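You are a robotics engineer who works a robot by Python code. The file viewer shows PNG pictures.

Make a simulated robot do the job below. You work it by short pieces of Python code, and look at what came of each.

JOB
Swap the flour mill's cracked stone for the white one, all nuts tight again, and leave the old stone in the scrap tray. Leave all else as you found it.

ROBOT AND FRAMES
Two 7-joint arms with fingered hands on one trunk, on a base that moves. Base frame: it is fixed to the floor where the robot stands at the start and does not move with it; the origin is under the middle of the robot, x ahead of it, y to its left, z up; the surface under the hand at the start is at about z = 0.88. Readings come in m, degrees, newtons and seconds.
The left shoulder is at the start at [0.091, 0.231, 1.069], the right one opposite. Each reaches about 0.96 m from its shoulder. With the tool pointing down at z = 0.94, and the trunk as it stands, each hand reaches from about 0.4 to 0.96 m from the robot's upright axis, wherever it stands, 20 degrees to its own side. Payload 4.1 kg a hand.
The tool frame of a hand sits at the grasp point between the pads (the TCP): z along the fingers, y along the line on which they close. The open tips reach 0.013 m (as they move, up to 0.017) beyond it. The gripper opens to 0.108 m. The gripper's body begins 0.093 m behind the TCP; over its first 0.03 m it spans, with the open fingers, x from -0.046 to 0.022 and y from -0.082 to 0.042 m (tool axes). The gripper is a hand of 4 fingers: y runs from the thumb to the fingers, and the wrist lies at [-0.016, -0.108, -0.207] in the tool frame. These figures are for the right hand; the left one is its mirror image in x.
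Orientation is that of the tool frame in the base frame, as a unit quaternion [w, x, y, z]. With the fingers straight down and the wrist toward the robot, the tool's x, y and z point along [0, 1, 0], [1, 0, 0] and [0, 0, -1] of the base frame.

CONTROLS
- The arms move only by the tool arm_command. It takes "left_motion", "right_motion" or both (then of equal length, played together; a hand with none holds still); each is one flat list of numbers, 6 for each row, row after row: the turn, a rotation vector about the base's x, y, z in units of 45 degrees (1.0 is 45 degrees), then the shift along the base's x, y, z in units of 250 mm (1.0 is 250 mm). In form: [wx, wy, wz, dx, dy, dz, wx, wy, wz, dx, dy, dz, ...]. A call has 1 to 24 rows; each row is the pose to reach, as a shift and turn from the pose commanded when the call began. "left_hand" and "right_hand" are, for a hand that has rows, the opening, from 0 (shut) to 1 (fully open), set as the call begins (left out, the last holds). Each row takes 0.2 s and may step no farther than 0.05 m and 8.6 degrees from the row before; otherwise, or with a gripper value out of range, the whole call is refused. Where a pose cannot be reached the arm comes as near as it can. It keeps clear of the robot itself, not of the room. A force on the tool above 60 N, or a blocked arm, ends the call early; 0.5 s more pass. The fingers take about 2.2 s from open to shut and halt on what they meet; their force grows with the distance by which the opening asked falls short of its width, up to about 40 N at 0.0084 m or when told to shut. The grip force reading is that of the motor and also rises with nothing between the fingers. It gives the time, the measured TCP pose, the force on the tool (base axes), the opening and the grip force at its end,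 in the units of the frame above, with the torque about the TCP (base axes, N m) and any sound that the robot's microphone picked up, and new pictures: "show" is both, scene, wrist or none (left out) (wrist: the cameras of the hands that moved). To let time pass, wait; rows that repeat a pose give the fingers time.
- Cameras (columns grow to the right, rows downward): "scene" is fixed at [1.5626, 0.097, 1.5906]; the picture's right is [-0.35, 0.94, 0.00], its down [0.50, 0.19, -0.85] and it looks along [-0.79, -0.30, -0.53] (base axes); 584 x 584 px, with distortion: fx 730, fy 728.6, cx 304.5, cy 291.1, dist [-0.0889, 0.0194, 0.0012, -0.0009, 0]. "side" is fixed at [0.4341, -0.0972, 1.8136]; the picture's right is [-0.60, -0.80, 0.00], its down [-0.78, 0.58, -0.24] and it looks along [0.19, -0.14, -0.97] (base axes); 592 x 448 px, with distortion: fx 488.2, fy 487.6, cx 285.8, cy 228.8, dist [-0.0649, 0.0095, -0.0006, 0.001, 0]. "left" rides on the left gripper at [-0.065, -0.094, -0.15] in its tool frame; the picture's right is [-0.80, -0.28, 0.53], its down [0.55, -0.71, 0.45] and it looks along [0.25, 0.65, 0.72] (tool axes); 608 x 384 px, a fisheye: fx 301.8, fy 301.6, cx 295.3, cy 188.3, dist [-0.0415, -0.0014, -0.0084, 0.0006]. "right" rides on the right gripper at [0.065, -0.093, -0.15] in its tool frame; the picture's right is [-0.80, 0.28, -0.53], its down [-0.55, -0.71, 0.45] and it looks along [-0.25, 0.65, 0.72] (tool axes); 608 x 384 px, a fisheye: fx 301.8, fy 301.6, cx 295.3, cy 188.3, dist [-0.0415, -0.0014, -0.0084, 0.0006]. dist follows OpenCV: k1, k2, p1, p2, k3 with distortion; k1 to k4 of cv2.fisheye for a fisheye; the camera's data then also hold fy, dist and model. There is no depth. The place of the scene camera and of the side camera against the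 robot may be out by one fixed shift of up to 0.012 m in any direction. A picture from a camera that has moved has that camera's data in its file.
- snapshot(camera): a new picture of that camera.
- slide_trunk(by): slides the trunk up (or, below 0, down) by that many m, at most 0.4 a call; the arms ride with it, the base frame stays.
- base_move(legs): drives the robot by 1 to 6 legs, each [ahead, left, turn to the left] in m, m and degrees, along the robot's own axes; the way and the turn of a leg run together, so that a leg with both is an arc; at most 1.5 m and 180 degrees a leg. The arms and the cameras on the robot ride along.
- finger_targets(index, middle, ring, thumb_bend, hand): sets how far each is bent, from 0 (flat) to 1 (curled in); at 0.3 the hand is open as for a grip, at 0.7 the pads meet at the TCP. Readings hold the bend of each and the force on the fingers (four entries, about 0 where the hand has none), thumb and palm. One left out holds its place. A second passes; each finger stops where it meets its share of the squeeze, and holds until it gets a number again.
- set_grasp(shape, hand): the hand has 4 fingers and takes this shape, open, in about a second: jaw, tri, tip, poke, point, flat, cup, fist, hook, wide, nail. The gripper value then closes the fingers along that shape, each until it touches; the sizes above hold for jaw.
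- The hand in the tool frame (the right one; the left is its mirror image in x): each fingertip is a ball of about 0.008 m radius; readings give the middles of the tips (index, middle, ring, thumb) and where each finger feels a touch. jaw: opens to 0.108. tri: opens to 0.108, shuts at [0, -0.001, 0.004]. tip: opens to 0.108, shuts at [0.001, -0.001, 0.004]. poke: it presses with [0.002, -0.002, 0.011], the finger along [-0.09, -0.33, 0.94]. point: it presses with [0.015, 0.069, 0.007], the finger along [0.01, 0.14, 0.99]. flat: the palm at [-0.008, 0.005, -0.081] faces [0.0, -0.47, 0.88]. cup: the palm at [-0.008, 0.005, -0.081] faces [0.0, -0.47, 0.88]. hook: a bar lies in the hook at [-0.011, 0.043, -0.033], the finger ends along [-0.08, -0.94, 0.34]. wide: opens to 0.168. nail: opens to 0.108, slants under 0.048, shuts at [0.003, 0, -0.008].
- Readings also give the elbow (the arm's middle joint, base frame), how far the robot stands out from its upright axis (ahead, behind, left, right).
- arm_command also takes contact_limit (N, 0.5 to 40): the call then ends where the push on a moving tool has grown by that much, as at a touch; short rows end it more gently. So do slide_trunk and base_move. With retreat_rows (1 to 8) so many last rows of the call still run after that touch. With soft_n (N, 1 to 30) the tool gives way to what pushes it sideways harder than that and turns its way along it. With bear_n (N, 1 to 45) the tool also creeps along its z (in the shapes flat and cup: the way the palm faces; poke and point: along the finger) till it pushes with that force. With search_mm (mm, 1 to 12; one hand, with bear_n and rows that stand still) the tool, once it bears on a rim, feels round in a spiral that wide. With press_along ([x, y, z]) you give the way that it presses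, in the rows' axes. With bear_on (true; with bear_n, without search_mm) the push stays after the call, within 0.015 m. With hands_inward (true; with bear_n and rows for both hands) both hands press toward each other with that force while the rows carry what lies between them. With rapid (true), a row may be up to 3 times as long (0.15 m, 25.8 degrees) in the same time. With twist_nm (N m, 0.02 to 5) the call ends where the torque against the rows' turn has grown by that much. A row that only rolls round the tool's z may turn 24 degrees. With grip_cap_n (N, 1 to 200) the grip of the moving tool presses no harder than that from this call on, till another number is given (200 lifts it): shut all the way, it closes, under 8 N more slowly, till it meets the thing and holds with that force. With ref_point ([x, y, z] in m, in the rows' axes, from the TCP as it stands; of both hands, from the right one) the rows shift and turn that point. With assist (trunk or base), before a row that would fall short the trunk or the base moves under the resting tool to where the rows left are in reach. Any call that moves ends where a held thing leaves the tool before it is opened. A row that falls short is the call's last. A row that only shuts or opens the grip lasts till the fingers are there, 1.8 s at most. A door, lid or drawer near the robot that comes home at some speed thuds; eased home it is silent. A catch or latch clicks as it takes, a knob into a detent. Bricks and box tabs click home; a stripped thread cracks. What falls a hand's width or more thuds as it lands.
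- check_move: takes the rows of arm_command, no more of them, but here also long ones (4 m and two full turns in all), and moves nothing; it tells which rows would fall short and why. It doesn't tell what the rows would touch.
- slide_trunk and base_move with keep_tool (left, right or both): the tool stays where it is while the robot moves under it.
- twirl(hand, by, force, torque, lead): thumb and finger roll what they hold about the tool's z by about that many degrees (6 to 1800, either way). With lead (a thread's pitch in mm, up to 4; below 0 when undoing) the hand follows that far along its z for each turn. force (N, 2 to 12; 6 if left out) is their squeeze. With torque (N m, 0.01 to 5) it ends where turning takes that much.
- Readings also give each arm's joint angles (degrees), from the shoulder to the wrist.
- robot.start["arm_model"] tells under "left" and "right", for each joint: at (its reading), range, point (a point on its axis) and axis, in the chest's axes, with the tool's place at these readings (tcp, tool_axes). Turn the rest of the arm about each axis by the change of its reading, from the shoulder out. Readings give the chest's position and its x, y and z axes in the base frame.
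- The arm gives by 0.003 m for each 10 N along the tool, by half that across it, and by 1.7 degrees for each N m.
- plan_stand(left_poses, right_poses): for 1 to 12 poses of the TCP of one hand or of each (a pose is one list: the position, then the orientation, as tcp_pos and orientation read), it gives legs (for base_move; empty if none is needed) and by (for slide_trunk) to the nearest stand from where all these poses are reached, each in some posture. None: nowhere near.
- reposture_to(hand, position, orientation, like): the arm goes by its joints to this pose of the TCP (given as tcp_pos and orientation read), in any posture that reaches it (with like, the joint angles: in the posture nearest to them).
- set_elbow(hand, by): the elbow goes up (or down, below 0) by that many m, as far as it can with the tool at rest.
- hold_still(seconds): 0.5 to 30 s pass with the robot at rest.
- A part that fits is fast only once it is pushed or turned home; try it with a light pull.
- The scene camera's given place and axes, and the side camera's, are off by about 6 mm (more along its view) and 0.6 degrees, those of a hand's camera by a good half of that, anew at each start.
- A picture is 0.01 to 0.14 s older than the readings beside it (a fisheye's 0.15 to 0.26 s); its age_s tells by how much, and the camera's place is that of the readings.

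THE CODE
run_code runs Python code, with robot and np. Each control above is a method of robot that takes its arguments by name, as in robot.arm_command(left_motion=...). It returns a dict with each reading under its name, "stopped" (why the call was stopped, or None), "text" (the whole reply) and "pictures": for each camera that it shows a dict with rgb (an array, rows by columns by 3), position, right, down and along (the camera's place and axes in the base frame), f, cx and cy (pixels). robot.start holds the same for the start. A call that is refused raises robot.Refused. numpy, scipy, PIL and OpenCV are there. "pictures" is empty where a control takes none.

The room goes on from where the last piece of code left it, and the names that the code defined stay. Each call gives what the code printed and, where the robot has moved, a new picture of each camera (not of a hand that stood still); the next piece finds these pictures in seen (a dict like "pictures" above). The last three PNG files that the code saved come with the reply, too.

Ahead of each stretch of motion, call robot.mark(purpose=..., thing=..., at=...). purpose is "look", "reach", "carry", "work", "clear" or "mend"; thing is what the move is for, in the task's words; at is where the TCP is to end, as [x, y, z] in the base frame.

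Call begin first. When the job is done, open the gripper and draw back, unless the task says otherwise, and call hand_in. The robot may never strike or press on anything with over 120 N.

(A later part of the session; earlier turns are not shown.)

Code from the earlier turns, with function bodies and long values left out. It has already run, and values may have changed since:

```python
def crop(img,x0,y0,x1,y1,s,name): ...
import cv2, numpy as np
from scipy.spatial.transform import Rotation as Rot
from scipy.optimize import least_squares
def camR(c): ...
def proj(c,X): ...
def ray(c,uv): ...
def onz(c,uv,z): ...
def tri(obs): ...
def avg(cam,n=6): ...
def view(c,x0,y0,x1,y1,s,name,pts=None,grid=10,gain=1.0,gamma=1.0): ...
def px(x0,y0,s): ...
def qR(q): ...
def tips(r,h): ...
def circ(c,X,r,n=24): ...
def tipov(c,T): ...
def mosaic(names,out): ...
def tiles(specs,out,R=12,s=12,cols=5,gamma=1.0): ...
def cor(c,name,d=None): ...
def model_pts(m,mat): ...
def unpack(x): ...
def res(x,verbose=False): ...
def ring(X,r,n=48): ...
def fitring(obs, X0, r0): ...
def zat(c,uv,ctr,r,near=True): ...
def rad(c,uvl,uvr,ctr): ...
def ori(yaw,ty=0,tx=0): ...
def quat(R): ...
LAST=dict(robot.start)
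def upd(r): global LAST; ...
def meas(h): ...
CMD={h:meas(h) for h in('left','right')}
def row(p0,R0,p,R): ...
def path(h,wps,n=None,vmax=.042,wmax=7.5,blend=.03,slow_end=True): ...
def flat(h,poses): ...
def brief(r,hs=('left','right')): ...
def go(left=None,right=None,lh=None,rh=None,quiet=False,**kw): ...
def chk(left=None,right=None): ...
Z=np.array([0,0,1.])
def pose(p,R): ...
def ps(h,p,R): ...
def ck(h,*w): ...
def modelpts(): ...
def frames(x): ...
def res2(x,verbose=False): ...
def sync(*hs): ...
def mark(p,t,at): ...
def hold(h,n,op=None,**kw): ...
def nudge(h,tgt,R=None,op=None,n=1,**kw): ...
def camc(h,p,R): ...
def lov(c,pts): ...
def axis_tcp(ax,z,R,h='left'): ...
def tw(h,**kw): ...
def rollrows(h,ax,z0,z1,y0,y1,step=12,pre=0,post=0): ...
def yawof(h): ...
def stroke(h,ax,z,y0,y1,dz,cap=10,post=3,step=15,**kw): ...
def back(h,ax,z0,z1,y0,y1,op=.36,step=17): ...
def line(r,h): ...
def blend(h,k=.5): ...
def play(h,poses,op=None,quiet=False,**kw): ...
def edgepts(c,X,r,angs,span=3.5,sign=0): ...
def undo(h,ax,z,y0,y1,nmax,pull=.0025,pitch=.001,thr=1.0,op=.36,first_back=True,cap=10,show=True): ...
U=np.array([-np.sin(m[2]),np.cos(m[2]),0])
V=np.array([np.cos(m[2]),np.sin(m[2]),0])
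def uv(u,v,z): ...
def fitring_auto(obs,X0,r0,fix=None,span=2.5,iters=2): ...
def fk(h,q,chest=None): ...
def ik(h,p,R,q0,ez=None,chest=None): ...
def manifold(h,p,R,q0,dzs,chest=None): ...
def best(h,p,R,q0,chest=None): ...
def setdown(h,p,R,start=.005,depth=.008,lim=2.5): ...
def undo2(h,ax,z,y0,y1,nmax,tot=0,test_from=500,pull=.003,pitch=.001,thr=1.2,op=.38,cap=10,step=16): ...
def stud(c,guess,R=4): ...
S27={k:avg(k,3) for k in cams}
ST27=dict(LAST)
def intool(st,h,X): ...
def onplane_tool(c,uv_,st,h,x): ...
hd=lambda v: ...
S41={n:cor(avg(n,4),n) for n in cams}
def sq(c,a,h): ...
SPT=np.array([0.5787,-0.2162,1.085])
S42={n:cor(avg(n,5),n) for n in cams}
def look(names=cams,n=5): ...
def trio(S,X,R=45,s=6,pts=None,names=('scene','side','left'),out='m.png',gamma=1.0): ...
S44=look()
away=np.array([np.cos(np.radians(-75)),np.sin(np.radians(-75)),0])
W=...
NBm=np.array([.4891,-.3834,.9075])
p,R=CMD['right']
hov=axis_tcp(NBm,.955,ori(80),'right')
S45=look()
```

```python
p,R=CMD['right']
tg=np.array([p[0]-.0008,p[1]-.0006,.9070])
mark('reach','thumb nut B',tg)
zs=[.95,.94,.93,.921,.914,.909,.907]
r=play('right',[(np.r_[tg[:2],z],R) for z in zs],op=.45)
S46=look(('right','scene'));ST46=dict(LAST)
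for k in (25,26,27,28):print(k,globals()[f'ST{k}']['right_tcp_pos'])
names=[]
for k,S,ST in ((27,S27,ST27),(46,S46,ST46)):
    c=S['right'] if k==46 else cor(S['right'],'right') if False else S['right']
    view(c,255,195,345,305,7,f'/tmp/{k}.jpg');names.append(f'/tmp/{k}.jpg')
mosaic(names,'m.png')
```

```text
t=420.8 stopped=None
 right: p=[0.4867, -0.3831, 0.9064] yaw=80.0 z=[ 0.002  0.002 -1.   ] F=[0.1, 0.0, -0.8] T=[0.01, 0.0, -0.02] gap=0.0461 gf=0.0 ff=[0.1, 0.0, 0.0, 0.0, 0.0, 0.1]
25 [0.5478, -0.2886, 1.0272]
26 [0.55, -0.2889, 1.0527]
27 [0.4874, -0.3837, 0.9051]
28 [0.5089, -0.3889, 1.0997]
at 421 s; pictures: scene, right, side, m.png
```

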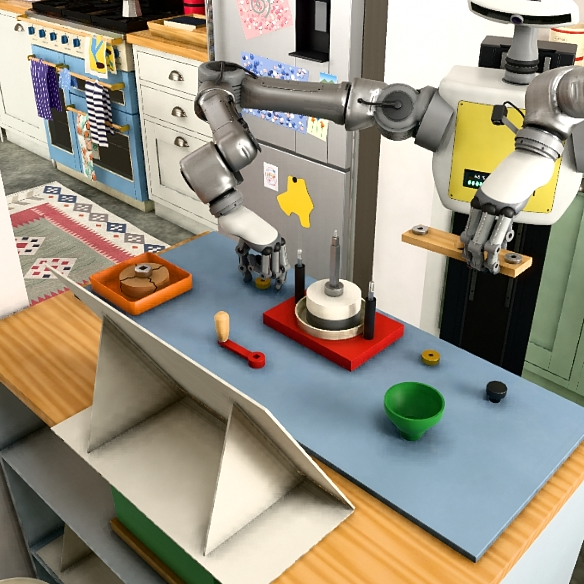

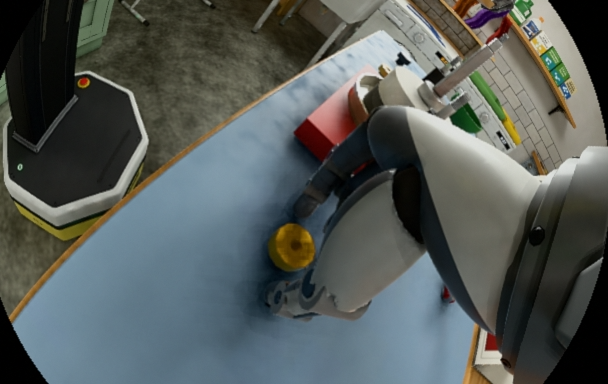

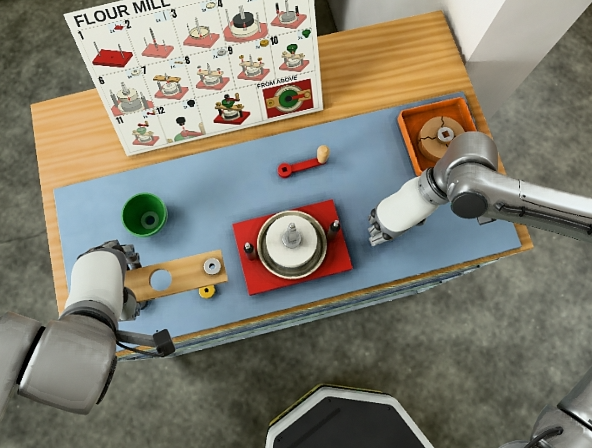

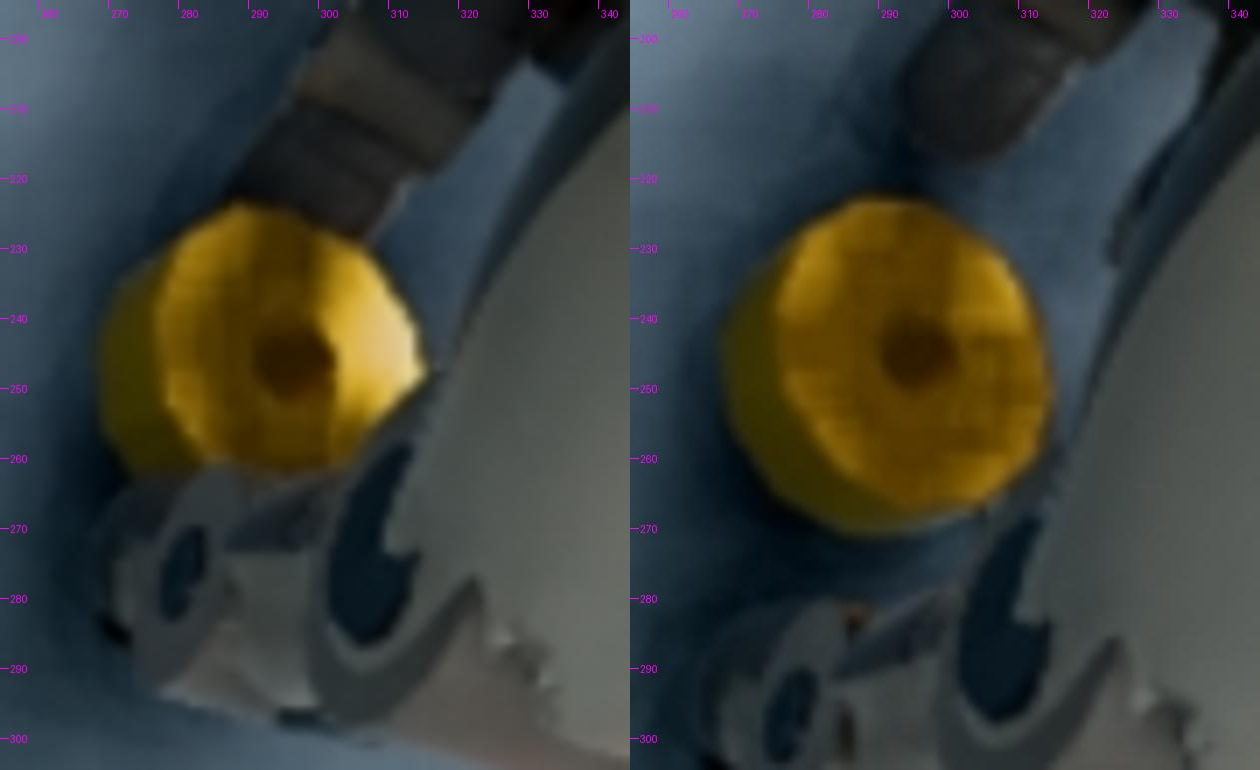

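```python
def camat(h,p,R,S=S46,ST=ST46):
    c=S[h];p0=np.array(ST[h+'_tcp_pos']);R0=qR(ST[h+'_orientation']);D=R*R0.inv()
    o=dict(c);o['position']=p+D.apply(np.array(c['position'])-p0)
    for k in('right','down','along'):o[k]=D.apply(np.array(c[k]))
    return o
NA=np.array([.6101,-.1439,1.023]);NB=np.array([.5495,-.2873,1.023])
for p,y in (((.505,-.37,1.04),30),((.51,-.37,1.0),30),((.53,-.38,1.0),45),((.54,-.38,1.0),30),((.52,-.38,.98),20),((.55,-.38,1.04),45)):
    c=camat('right',np.array(p),ori(y));print(p,y,c['position'].round(3),proj(c,[NB,NA,NB+[0,0,.03],NA+[0,0,.03]]).round().tolist())
p,R=CMD['right']
r=play('right',[(p+[0,0,-.0005],R)]*4,op=0.0,grip_cap_n=10)
print(LAST['right_fingertips'])
```

```text
(0.505, -0.37, 1.04) 30 [ 0.39  -0.362  1.189] [[262.0, 136.0], [235.0, 26.0], [281.0, 113.0], [247.0, 6.0]]
(0.51, -0.37, 1.0) 30 [ 0.395 -0.362  1.149] [[283.0, 105.0], [248.0, -1.0], [307.0, 77.0], [262.0, -23.0]]
(0.53, -0.38, 1.0) 45 [ 0.417 -0.402  1.149] [[285.0, 103.0], [283.0, 11.0], [308.0, 75.0], [297.0, -9.0]]
(0.54, -0.38, 1.0) 30 [ 0.425 -0.372  1.149] [[243.0, 101.0], [221.0, -8.0], [265.0, 68.0], [234.0, -31.0]]
(0.52, -0.38, 0.98) 20 [ 0.408 -0.352  1.129] [[258.0, 75.0], [206.0, -30.0], [283.0, 40.0], [220.0, -55.0]]
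(0.55, -0.38, 1.04) 45 [ 0.437 -0.402  1.189] [[237.0, 135.0], [250.0, 34.0], [255.0, 110.0], [263.0, 14.0]]
t=422.5 stopped=None
 right: p=[0.488, -0.3828, 0.9059] yaw=80.0 z=[ 0.002  0.004 -1.   ] F=[0.3, 0.8, 1.6] T=[0.05, 0.01, -0.02] gap=0.025 gf=10.1 ff=[10.6, 0.0, 0.1, 0.1, 9.0, 0.0]
   mean [0.0, 0.07, -0.96] [-0.1, 0.73, 2.28]
[[0.0003, 0.0183, 0.0027], [-0.0091, -0.0039, -0.0544], [-0.0266, -0.0082, -0.0621], [-0.0008, -0.0202, 0.0024]]
at 423 s; pictures: scene, right, side
```

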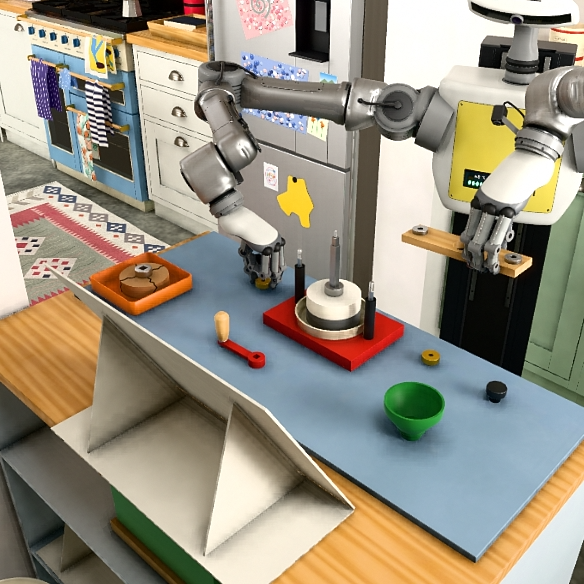

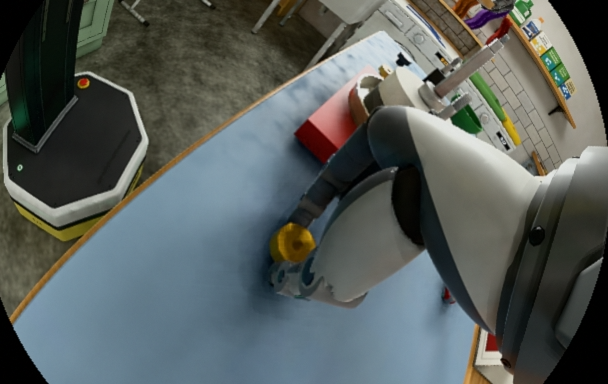

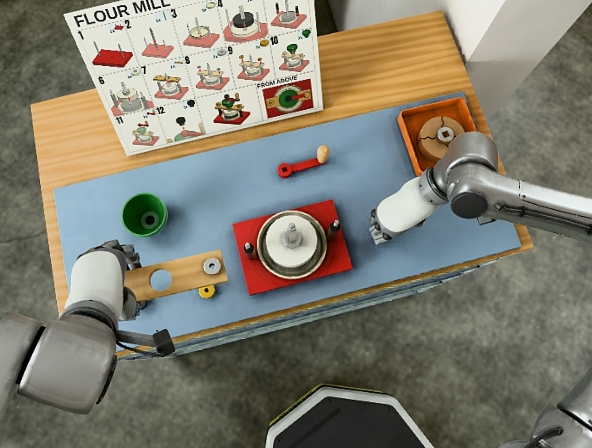

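```python
pl,Rl=CMD['left'];print(pl,meas('left')[0])
wB=uv(.21-.0778,-.04,1.121);wA=uv(.21+.0778,-.04,1.129)
SB={'scene':S45['scene'],'side':S45['side'],'left':S45['left'],'right':S42['right']}
trio(SB,wB,R=32,s=7,pts=ring(wB,.0125,16),names=('scene','side','left','right'),out='a.png')
trio(SB,wA,R=26,s=10,pts=ring(wA,.0125,16),names=('scene','right'),out='b.png')
print(wA,wB)
```

```text
[0.6401 0.0303 1.12  ] [0.6395 0.0304 1.1202]
[0.6549 0.0651 1.129 ] [ 0.5944 -0.0783  1.121 ]
at 423 s; pictures: a.png, b.png
```

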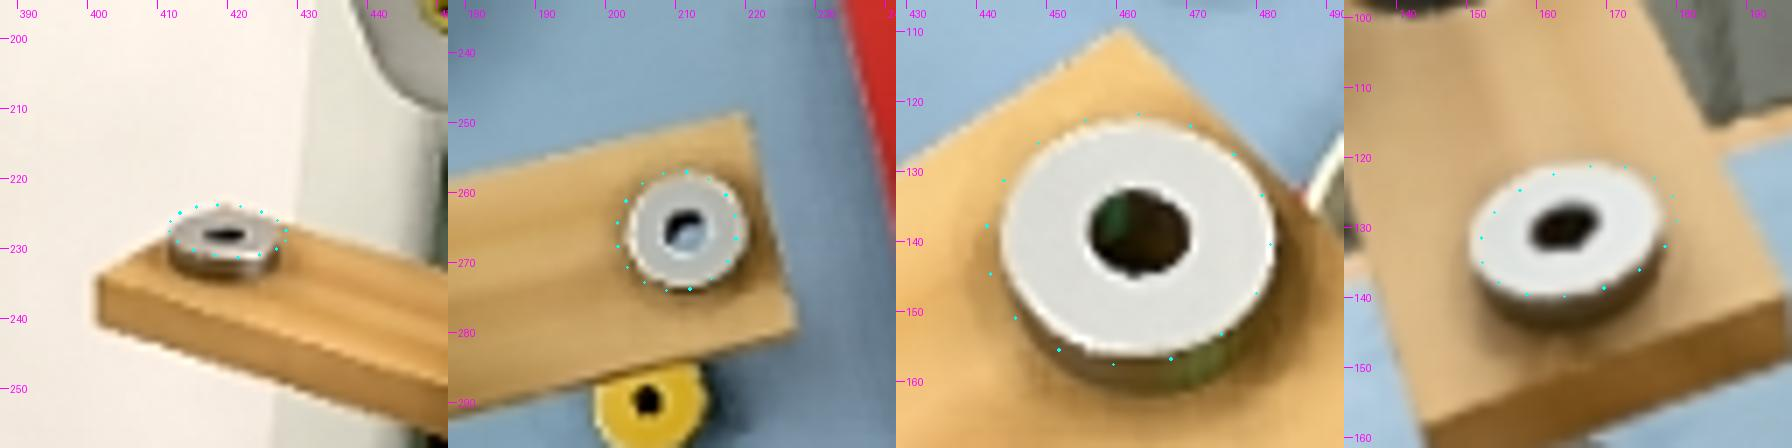

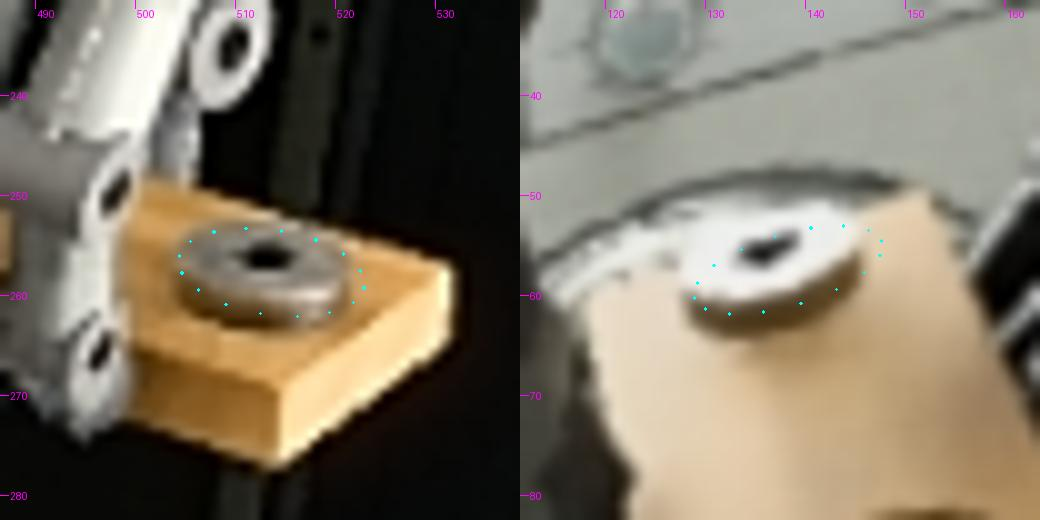

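```python
def org(c,X,R,s):
    u=proj(c,X)[0];return px(max(int(u[0]-R),0),max(int(u[1]-R),0),s)
fa={n:org(SB[n],wB,32,7) for n in SB};fb={n:org(SB[n],wA,26,10) for n in ('scene','right')}
# corners: (su,sv) top face
obs=[('scene',fa['scene'](97,277),(-1,1)),('side',fa['side'](296,112),(-1,1)),('side',fa['side'](350,327),(-1,-1)),('left',fa['left'](226,28),(-1,1)),('left',np.array([508.7,155.0]),(-1,-1)),
('right',fa['right'](80,425),(-1,-1)),('right',fa['right'](438,296),(-1,1)),('scene',fb['scene'](278,382),(1,1)),('scene',fb['scene'](450,268),(1,-1)),('right',fb['right'](68,295),(1,-1)),('right',fb['right'](402,190),(1,1))]
oB=[('scene',fa['scene'](225,235)),('side',fa['side'](236,231)),('left',fa['left'](243,233)),('right',fa['right'](221,227))]
oA=[('scene',fb['scene'](265,258)),('right',fb['right'](250,250))]
B0=Rot.from_matrix(np.array([U,-V,Z]).T) if np.linalg.det(np.array([U,-V,Z]))>0 else None
def bframe(q):
    R=Rot.from_rotvec(q[3:6]);return q[:3],R.apply(U),R.apply(V),R.apply(Z)
def res(q):
    c,u,v,z=bframe(q);o=[]
    for n,w,(a,b) in obs:o+=list(proj(SB[n],c+a*q[6]*u+b*q[7]*v)[0]-w)
    for n,w in oB:o+=list(proj(SB[n],c+q[8]*u+q[9]*v+q[12]*z)[0]-w)
    for n,w in oA:o+=list(proj(SB[n],c+q[10]*u+q[11]*v+q[12]*z)[0]-w)
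    return np.array(o)
s=least_squares(res,np.r_[uv(.21,-.04,1.12),0,0,0,.095,.022,-.078,0,.078,0,.005],x_scale=[.001]*3+[.01]*3+[.001]*7,loss='soft_l1')
q=s.x;print(q.round(4),s.fun.round(1));c,u,v,z=bframe(q);print('u',u,'v',v,'hd',hd(u)-90,'slope u',np.degrees(np.arcsin(u[2])),'slope v',np.degrees(np.arcsin(v[2])))
print('WB',tri([(SB[n],w) for n,w in oB]));print('WA',tri([(SB[n],w) for n,w in oA]))
view(S45['left'],430,90,530,190,8,'a.png',pts=proj(S45['left'],[c+a*q[6]*u+b*q[7]*v for a in(-1,) for b in(-1,1)]))
QB=q.copy()
```

```text
[ 0.6225 -0.0074  1.1209  0.0686 -0.0049  0.0059  0.0941  0.0231 -0.0766  0.0002  0.0788  0.0008  0.0056] [ 0.1 -1.5 -0.5  0.6 -1.2 -0.1  0.5 -0.1  0.5  0.7  1.1 -0.6  1.8  0.1  1.  -0.3  0.3 -1.6  0.6  0.4  0.6  1.3  0.4 -1.2 -0.6  0.4  0.   0.   0.9  0.5  0.6
 -0.8  0.8  0.6]
u [0.3833 0.9213 0.0651] v [ 0.9236 -0.3827 -0.022 ] hd -22.590242194779805 slope u 3.7333779181671463 slope v -1.2588328555922563
WB (array([ 0.5936, -0.0787,  1.1208]), [array([ 0.2, -0.7]), array([-0.5,  0.3]), array([-0.1,  0.4]), array([1.4, 1.1])])
WA (array([0.6535, 0.0647, 1.1315]), [array([ 0.7, -0.7]), array([0.8, 0.7])])
at 423 s; pictures: a.png
```

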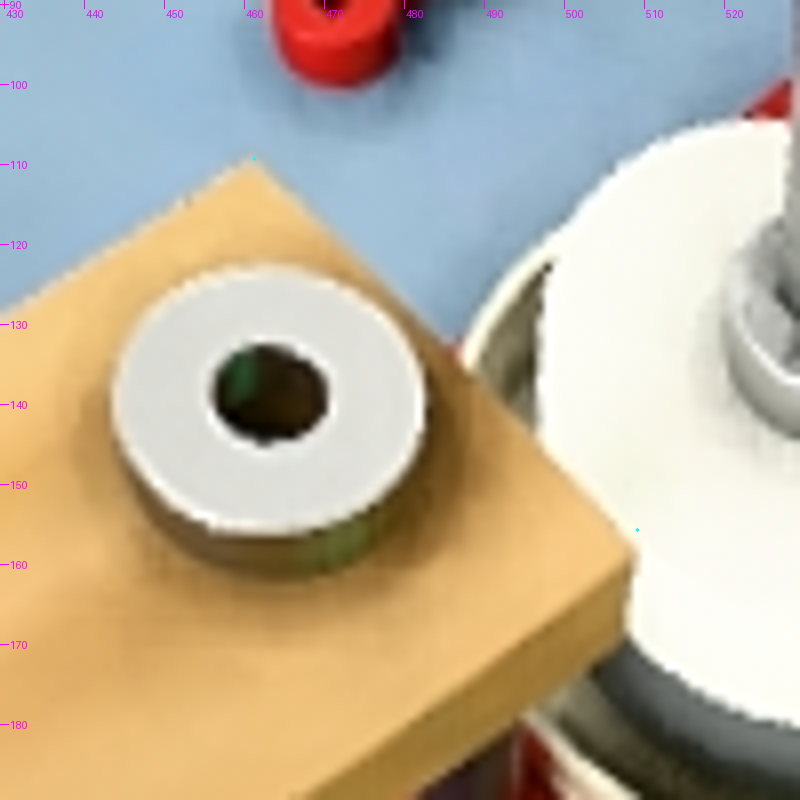

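```python
obs[4]=('left',np.array([508.6,158.3]),(-1,-1))
s=least_squares(res,QB,x_scale=[.001]*3+[.01]*3+[.001]*7,loss='soft_l1')
q=s.x;print(q.round(4),s.fun.round(1));c,u,v,z=bframe(q);print('hd',hd(u)-90,'slope u',np.degrees(np.arcsin(u[2])),'slope v',np.degrees(np.arcsin(v[2])))
QB=q.copy()
# studs now, same cameras
ob={}
for nm,X in(('A',NA),('B',NB)):
    trio(S45,X,R=12,s=20,pts=[X],out=f'{nm}.png')
    print(nm,[proj(S45[n],X)[0].round(1) for n in('scene','side','left')],proj(S44['right'],X))
```

```text
[ 0.6227 -0.007   1.1206  0.0611 -0.0284  0.0005  0.094   0.0234 -0.077   0.0007  0.0784  0.0005  0.006 ] [ 0.3 -1.4 -0.7  0.7 -1.4  0.6  0.2  0.2  0.4 -0.1  0.5  0.1  1.5 -0.1  0.8 -0.3  0.4 -1.   0.8  0.7  1.1  0.8  0.4 -1.2 -0.6  0.4 -0.   0.1  1.   0.6  0.6
 -1.   0.8  0.4]
hd -22.852721215599672 slope u 3.8573871664987056 slope v 0.13925782827652633
A [array([371.4, 281.1]), array([246.2, 244.1]), array([487.3, 142.9])] [[237.9807 100.459 ]]
B [array([299.4, 248.7]), array([336.3, 221.5]), array([567.3,  73.3])] [[419.0803 319.0233]]
at 423 s; pictures: A.png, B.png
```

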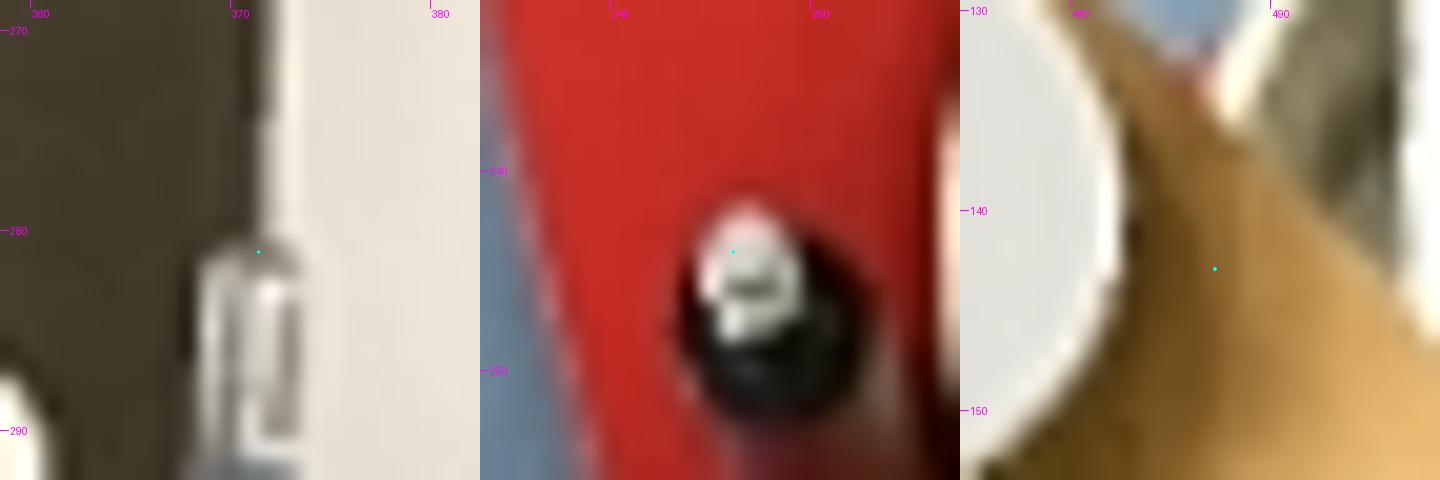

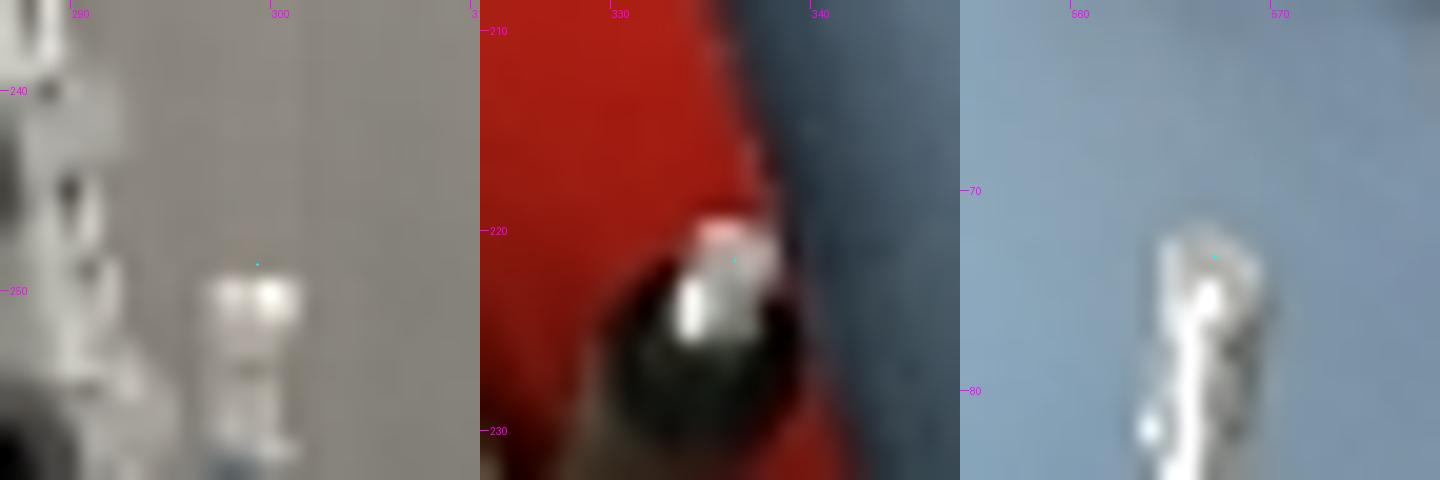

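```python
p,R=CMD['right'];WB_=np.array([.545,-.385,1.05]);RWB=ori(55)
print(ck('right',(p+[0,0,.03],R),(WB_,RWB)))
pl,Rl=CMD['left']
D=Rot.from_rotvec(-QB[3:6]);RL=D*Rl;off=D.apply(pl-QB[:3]);print('tcp-c',off,off@U,off@V)
def brp(z,u=0,v=0):return uv(u-.0003,v-.0003,z)+off
W=[(brp(1.124,.11,-.02),Rot.from_rotvec(-.6*QB[3:6])*Rl),(brp(1.124,.02,0),RL),(brp(1.120),RL,.008),(brp(1.112),RL,.006)]
print(ck('left',*[w[:2] for w in W],(brp(1.0),RL)))
mark('carry','thumb nut B',WB_)
go(right=[(p+[0,0,.02],R,.008),(p+[.02,-.005,.09],ori(70)),(WB_,RWB)],vmax=.03)
mark('carry','bridge',brp(1.0024))
go(left=W,vmax=.018)
S47=look();ST47=dict(LAST)
trio(S47,uv(0,0,1.10),R=80,s=4,pts=[SPT,uv(0,0,1.112)],out='m.png')
```

```text
every row is in reach
tcp-c [ 0.0173  0.0372 -0.0034] 0.041001655365429365 0.0014734241347750033
every row is in reach
t=424.8 stopped=None
 right: p=[0.5458, -0.3854, 1.0476] yaw=55.0 z=[-0.005  0.006 -1.   ] F=[-1.0, 0.0, 0.1] T=[-0.02, 0.0, 0.0] gap=0.0218 gf=10.1 ff=[9.3, 0.0, 0.0, 0.0, 9.2, 0.1]
t=428.5 stopped=None
 left: p=[0.596, -0.1783, 1.1079] yaw=-23.0 z=[-0.037 -0.063 -0.997] F=[-0.7, 0.0, -1.9] T=[0.05, -0.04, -0.02] gap=0.0358 gf=32.0 ff=[17.2, 11.0, 3.8, 0.0, 32.0, 0.0]
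at 429 s; pictures: scene, right, left, side, m.png
```

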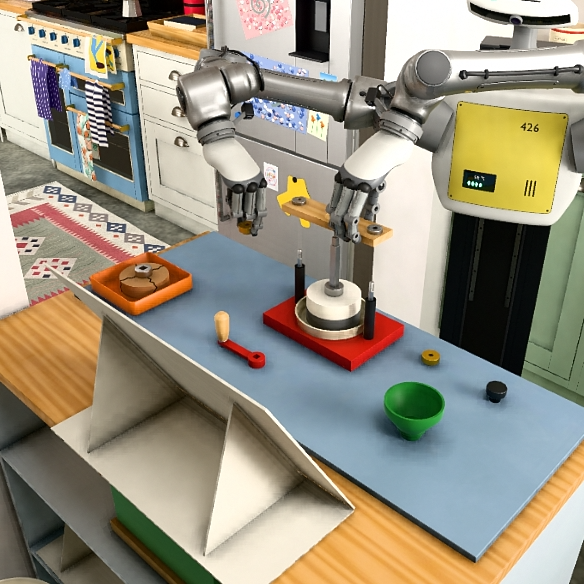

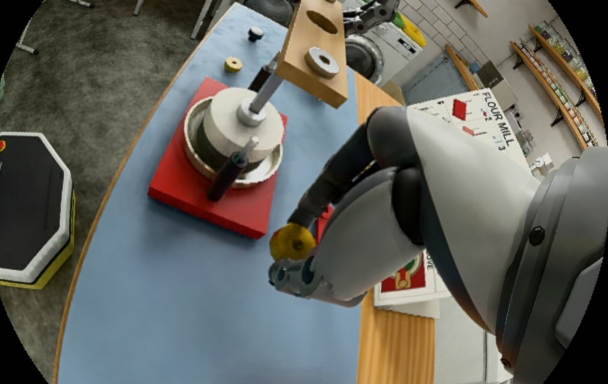

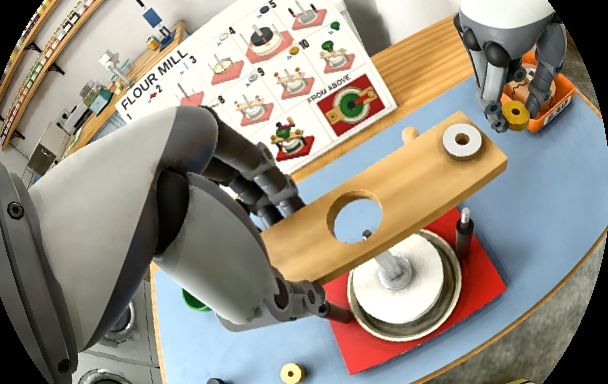

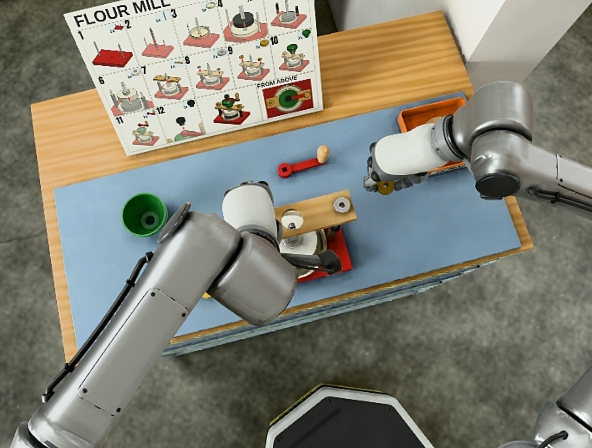

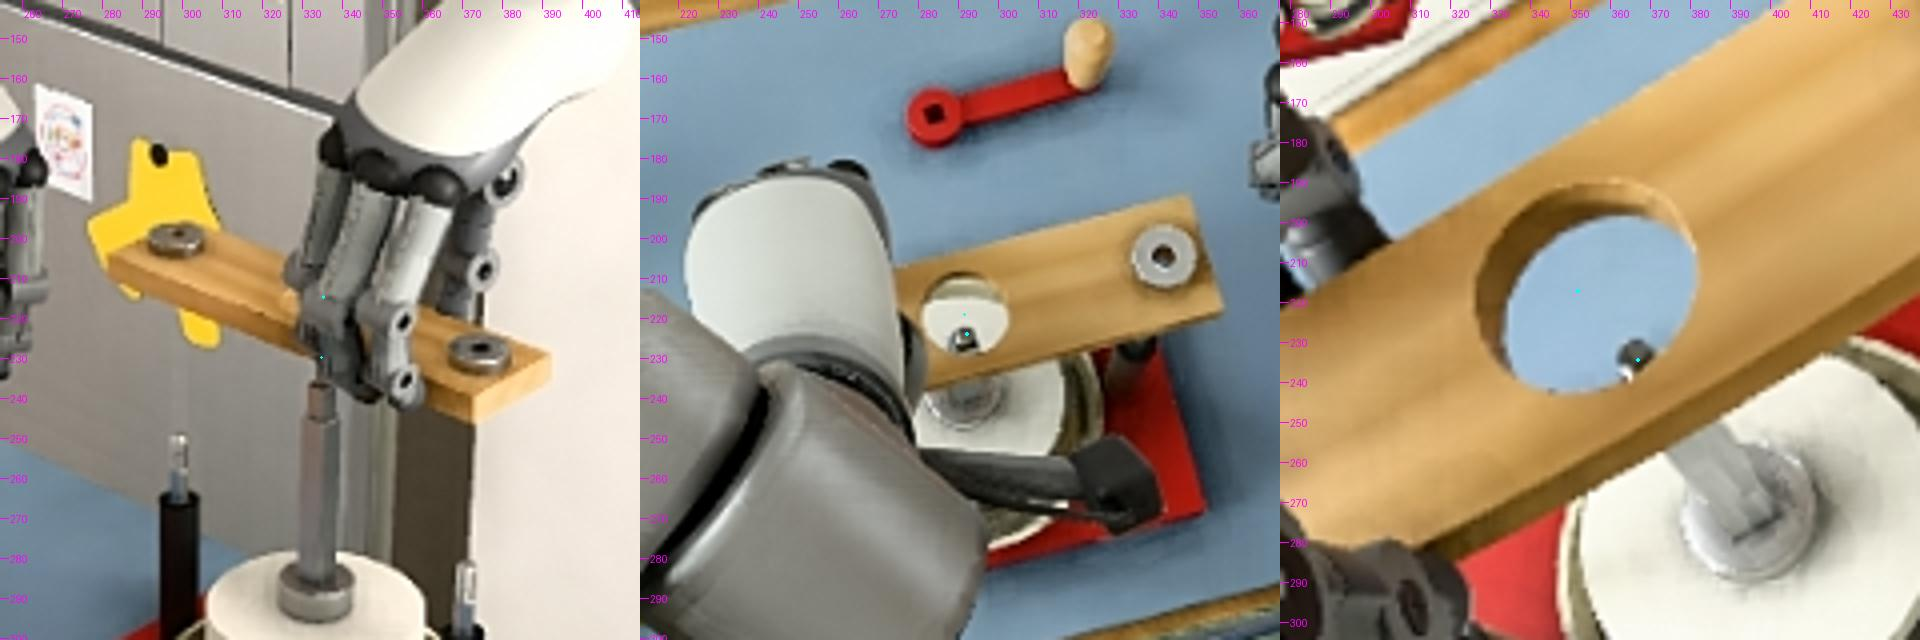

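```python
r=go(left=[(brp(1.09),RL,.008),(brp(1.05),RL,.012),(brp(1.040),RL,.005)])
S48=look(n=6);ST48=dict(LAST)
wB=NB+[0,0,.023];wA=NA+[0,0,.023]
trio(S48,wB,R=32,s=7,pts=np.vstack([ring(wB,.012,16),wB]),names=('scene','side','left','right'),out='a.png')
trio(S48,wA,R=26,s=10,pts=np.vstack([ring(wA,.012,16),wA]),names=('scene','right'),out='b.png')
trio(S47,NB,R=14,s=16,pts=[NB],names=('scene','left','right'),out='c.png')
```

```text
t=431.0 stopped=None
 left: p=[0.5953, -0.1784, 1.0369] yaw=-23.0 z=[-0.036 -0.062 -0.997] F=[0.3, 0.3, -0.6] T=[0.04, -0.01, 0.01] gap=0.0358 gf=32.2 ff=[17.3, 10.9, 3.7, 0.1, 32.0, 0.1]
at 431 s; pictures: scene, left, side, a.png, b.png, c.png
```

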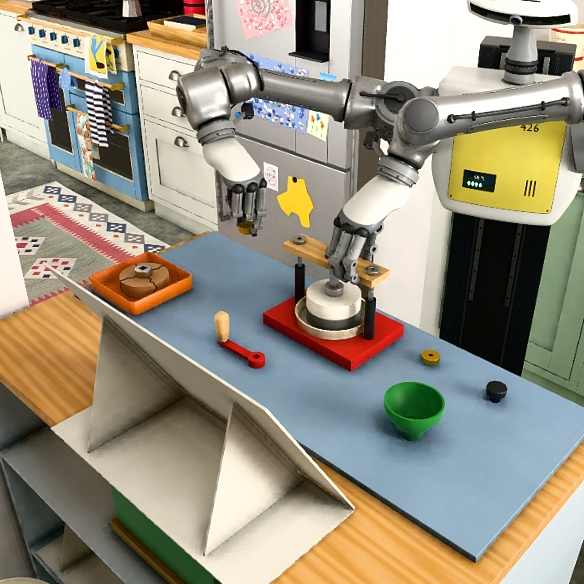

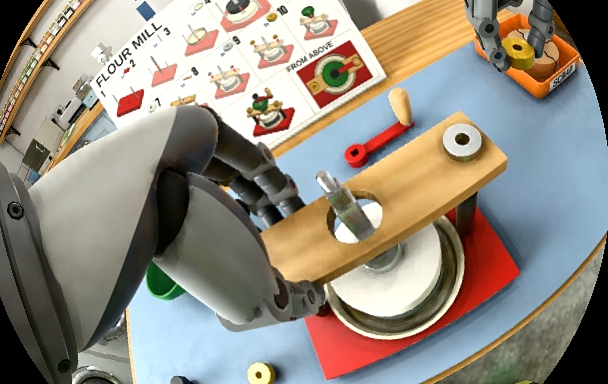

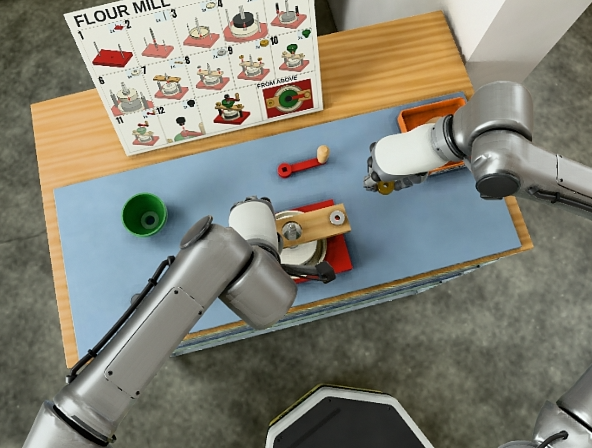

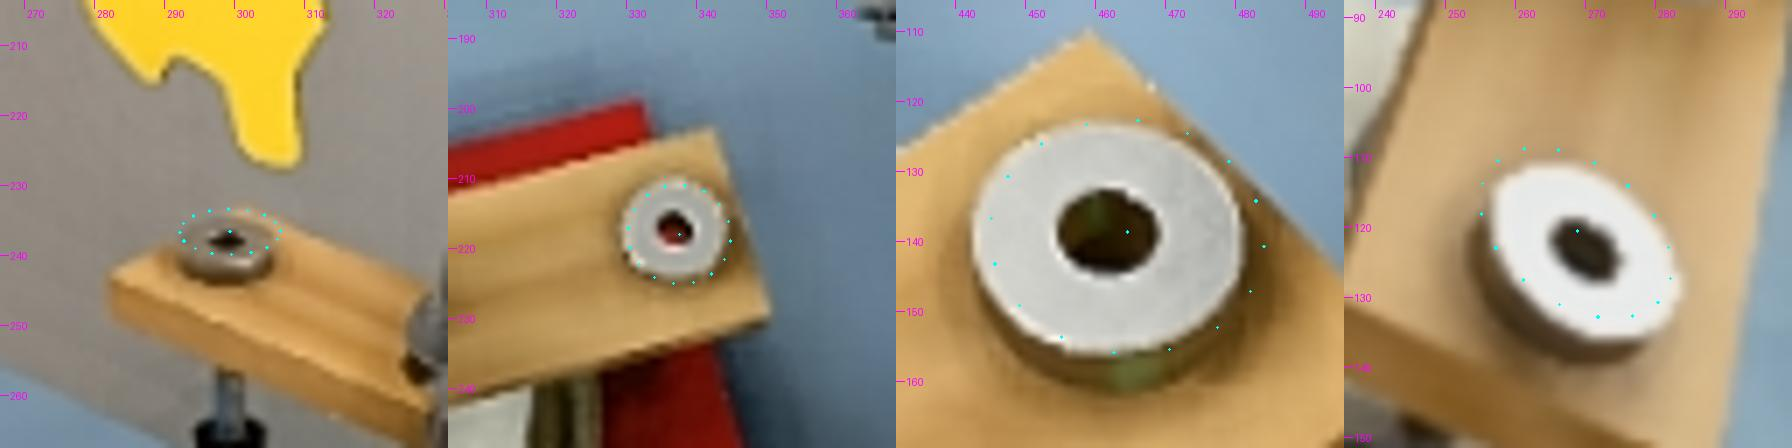

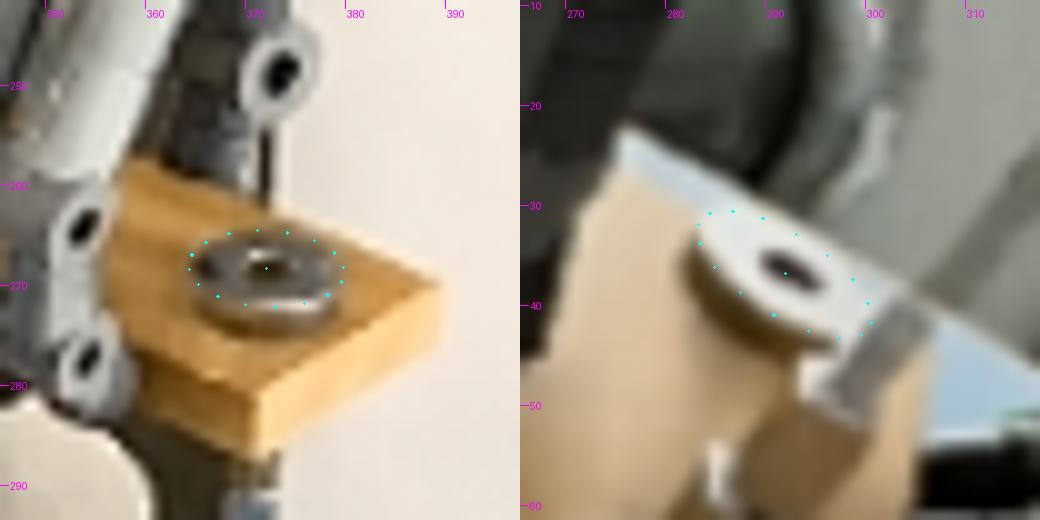

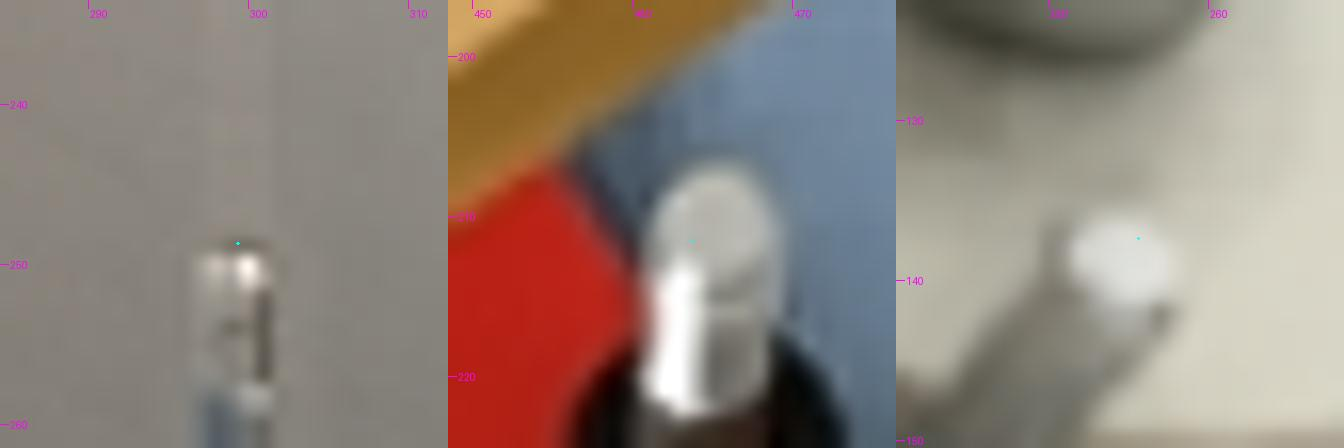

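```python
sB,e=tri([(S47['scene'],(299.2,249.0)),(S45['side'],(336.1,221.3)),(S48['right'],(254.5,138.5))]);print('stud B',sB,e)
hB,e=tri([(S48['scene'],(299.0,238.1)),(S48['side'],(337.0,217.3)),(S48['right'],(270.0,123.4))]);print('washer B',hB,e,hB-sB,(hB-sB)@U,(hB-sB)@V)
sA,e=tri([(S47['scene'],(371.0,281.1)),(S45['side'],(246.9,243.7))]);print('stud A',sA,e)
hA,e=tri([(S48['scene'],(371.9,268.2)),(S48['right'],(292.6,36.6))]);print('washer A',hA,e,hA-sA,(hA-sA)@U,(hA-sA)@V)
print(np.linalg.norm(hA-hB),np.linalg.norm(sA-sB))
trio(S47,NA+[0,0,-.02],R=22,s=12,pts=[NA,NA-[0,0,.032]],names=('scene','left','right'),out='c.png')
trio(S48,NA+[0,0,-.02],R=22,s=12,pts=[NA,NA-[0,0,.032]],names=('scene','left','right'),out='d.png')
```

```text
stud B [ 0.5494 -0.2876  1.022 ] [array([0. , 0.2]), array([0.3, 0.3]), array([ 0.7, -0.1])]
washer B [ 0.5513 -0.2878  1.0438] [array([-0.3,  0.1]), array([-0.1,  0. ]), array([-0.3, -0.4])] [ 0.0019 -0.0001  0.0218] 0.000628529004179799 0.0018119084108896466
stud A [ 0.6099 -0.145   1.0227] [array([-0.2,  0. ]), array([-0.1,  0.2])]
washer A [ 0.6106 -0.1441  1.0465] [array([ 0.1, -0. ]), array([0. , 0.1])] [0.0007 0.0009 0.0238] 0.001074723472516896 0.0002767566740923398
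0.1554199383086125 0.15494625531556747
at 431 s; pictures: c.png, d.png
```

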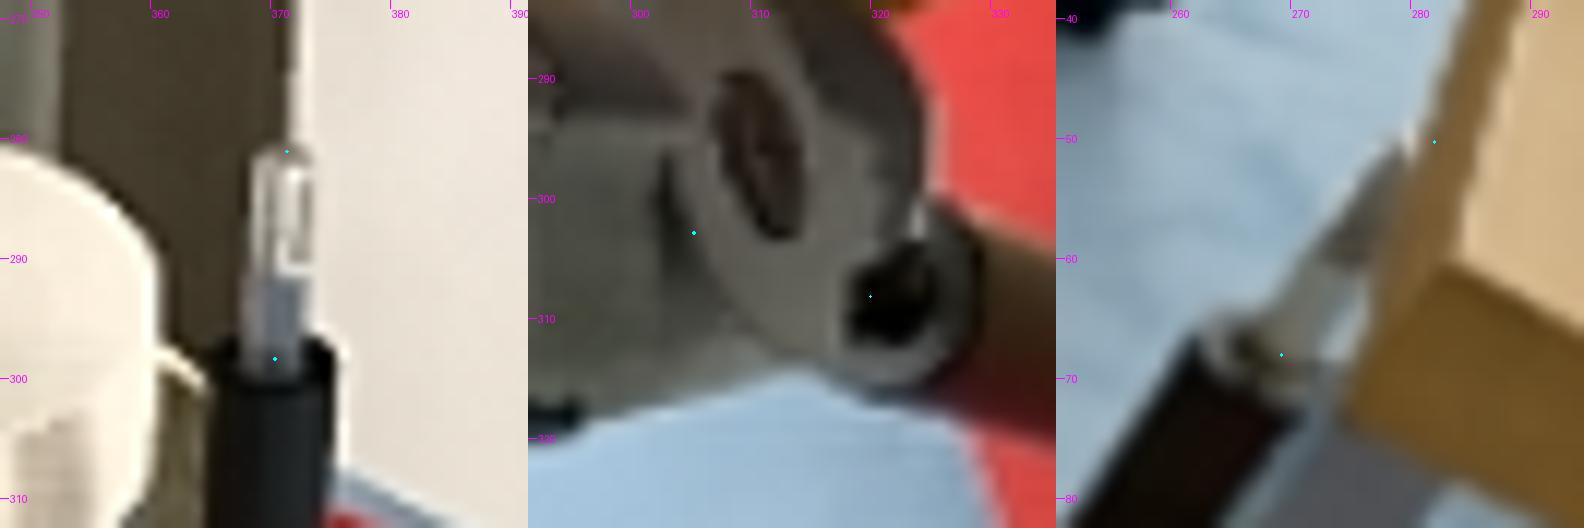

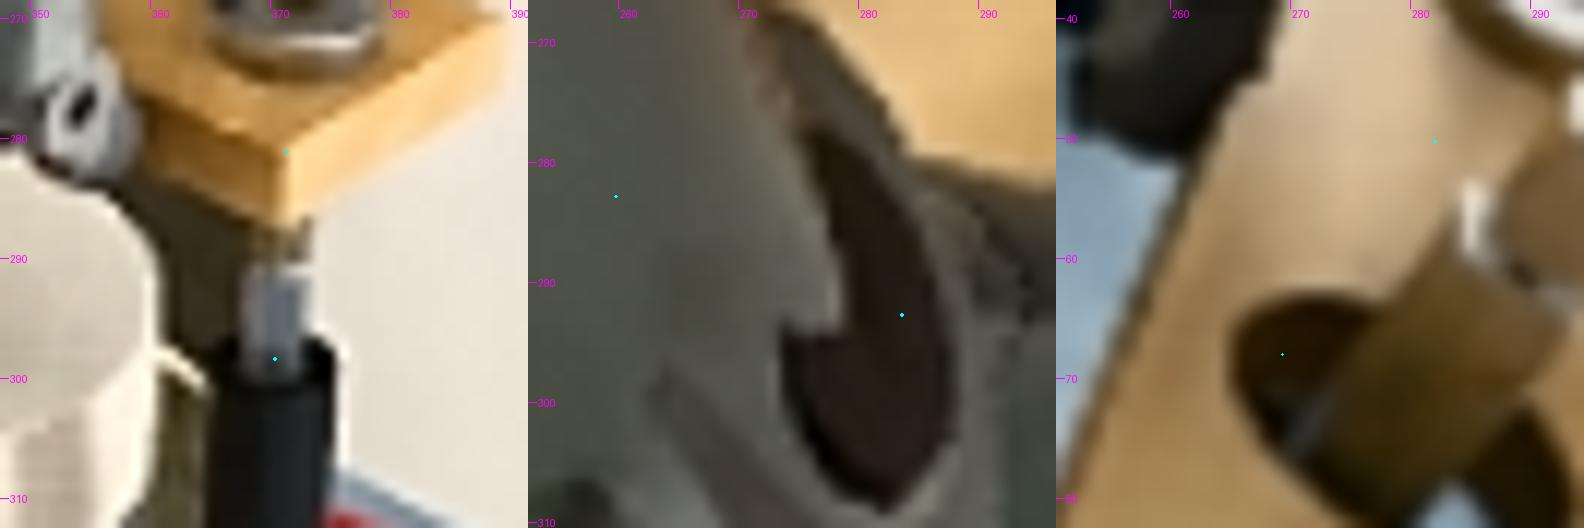

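```python
p,R=CMD['left'];cb=uv(0,0,1.035)
D=Rot.from_rotvec(-V*.012+Z*np.radians(-.4))
RL2=D*R;p2=cb+D.apply(p-cb)-.0004*U-.0010*V
print(p2-p)
rows=[(p2+[0,0,-z],RL2) for z in (.001,.002,.004,.006,.008,.011,.014,.016,.018,.020)]
r=play('left',rows,contact_limit=2.5)
S49=look(n=5);ST49=dict(LAST)
wB=NB+[0,0,.002];wA=NA+[0,0,.002]
trio(S49,wB,R=32,s=7,names=('scene','side','left','right'),out='a.png')
trio(S49,wA,R=26,s=10,names=('scene','right'),out='b.png')
```

```text
[-0.0008 -0.0001 -0.0005]
t=433.5 stopped=None
 left: p=[0.5951, -0.178, 1.0162] yaw=-23.5 z=[-0.042 -0.071 -0.997] F=[-0.3, -0.8, -1.3] T=[0.06, -0.01, -0.01] gap=0.0358 gf=32.2 ff=[17.3, 10.9, 3.8, 0.1, 32.1, 0.0]
at 434 s; pictures: scene, left, side, a.png, b.png
```

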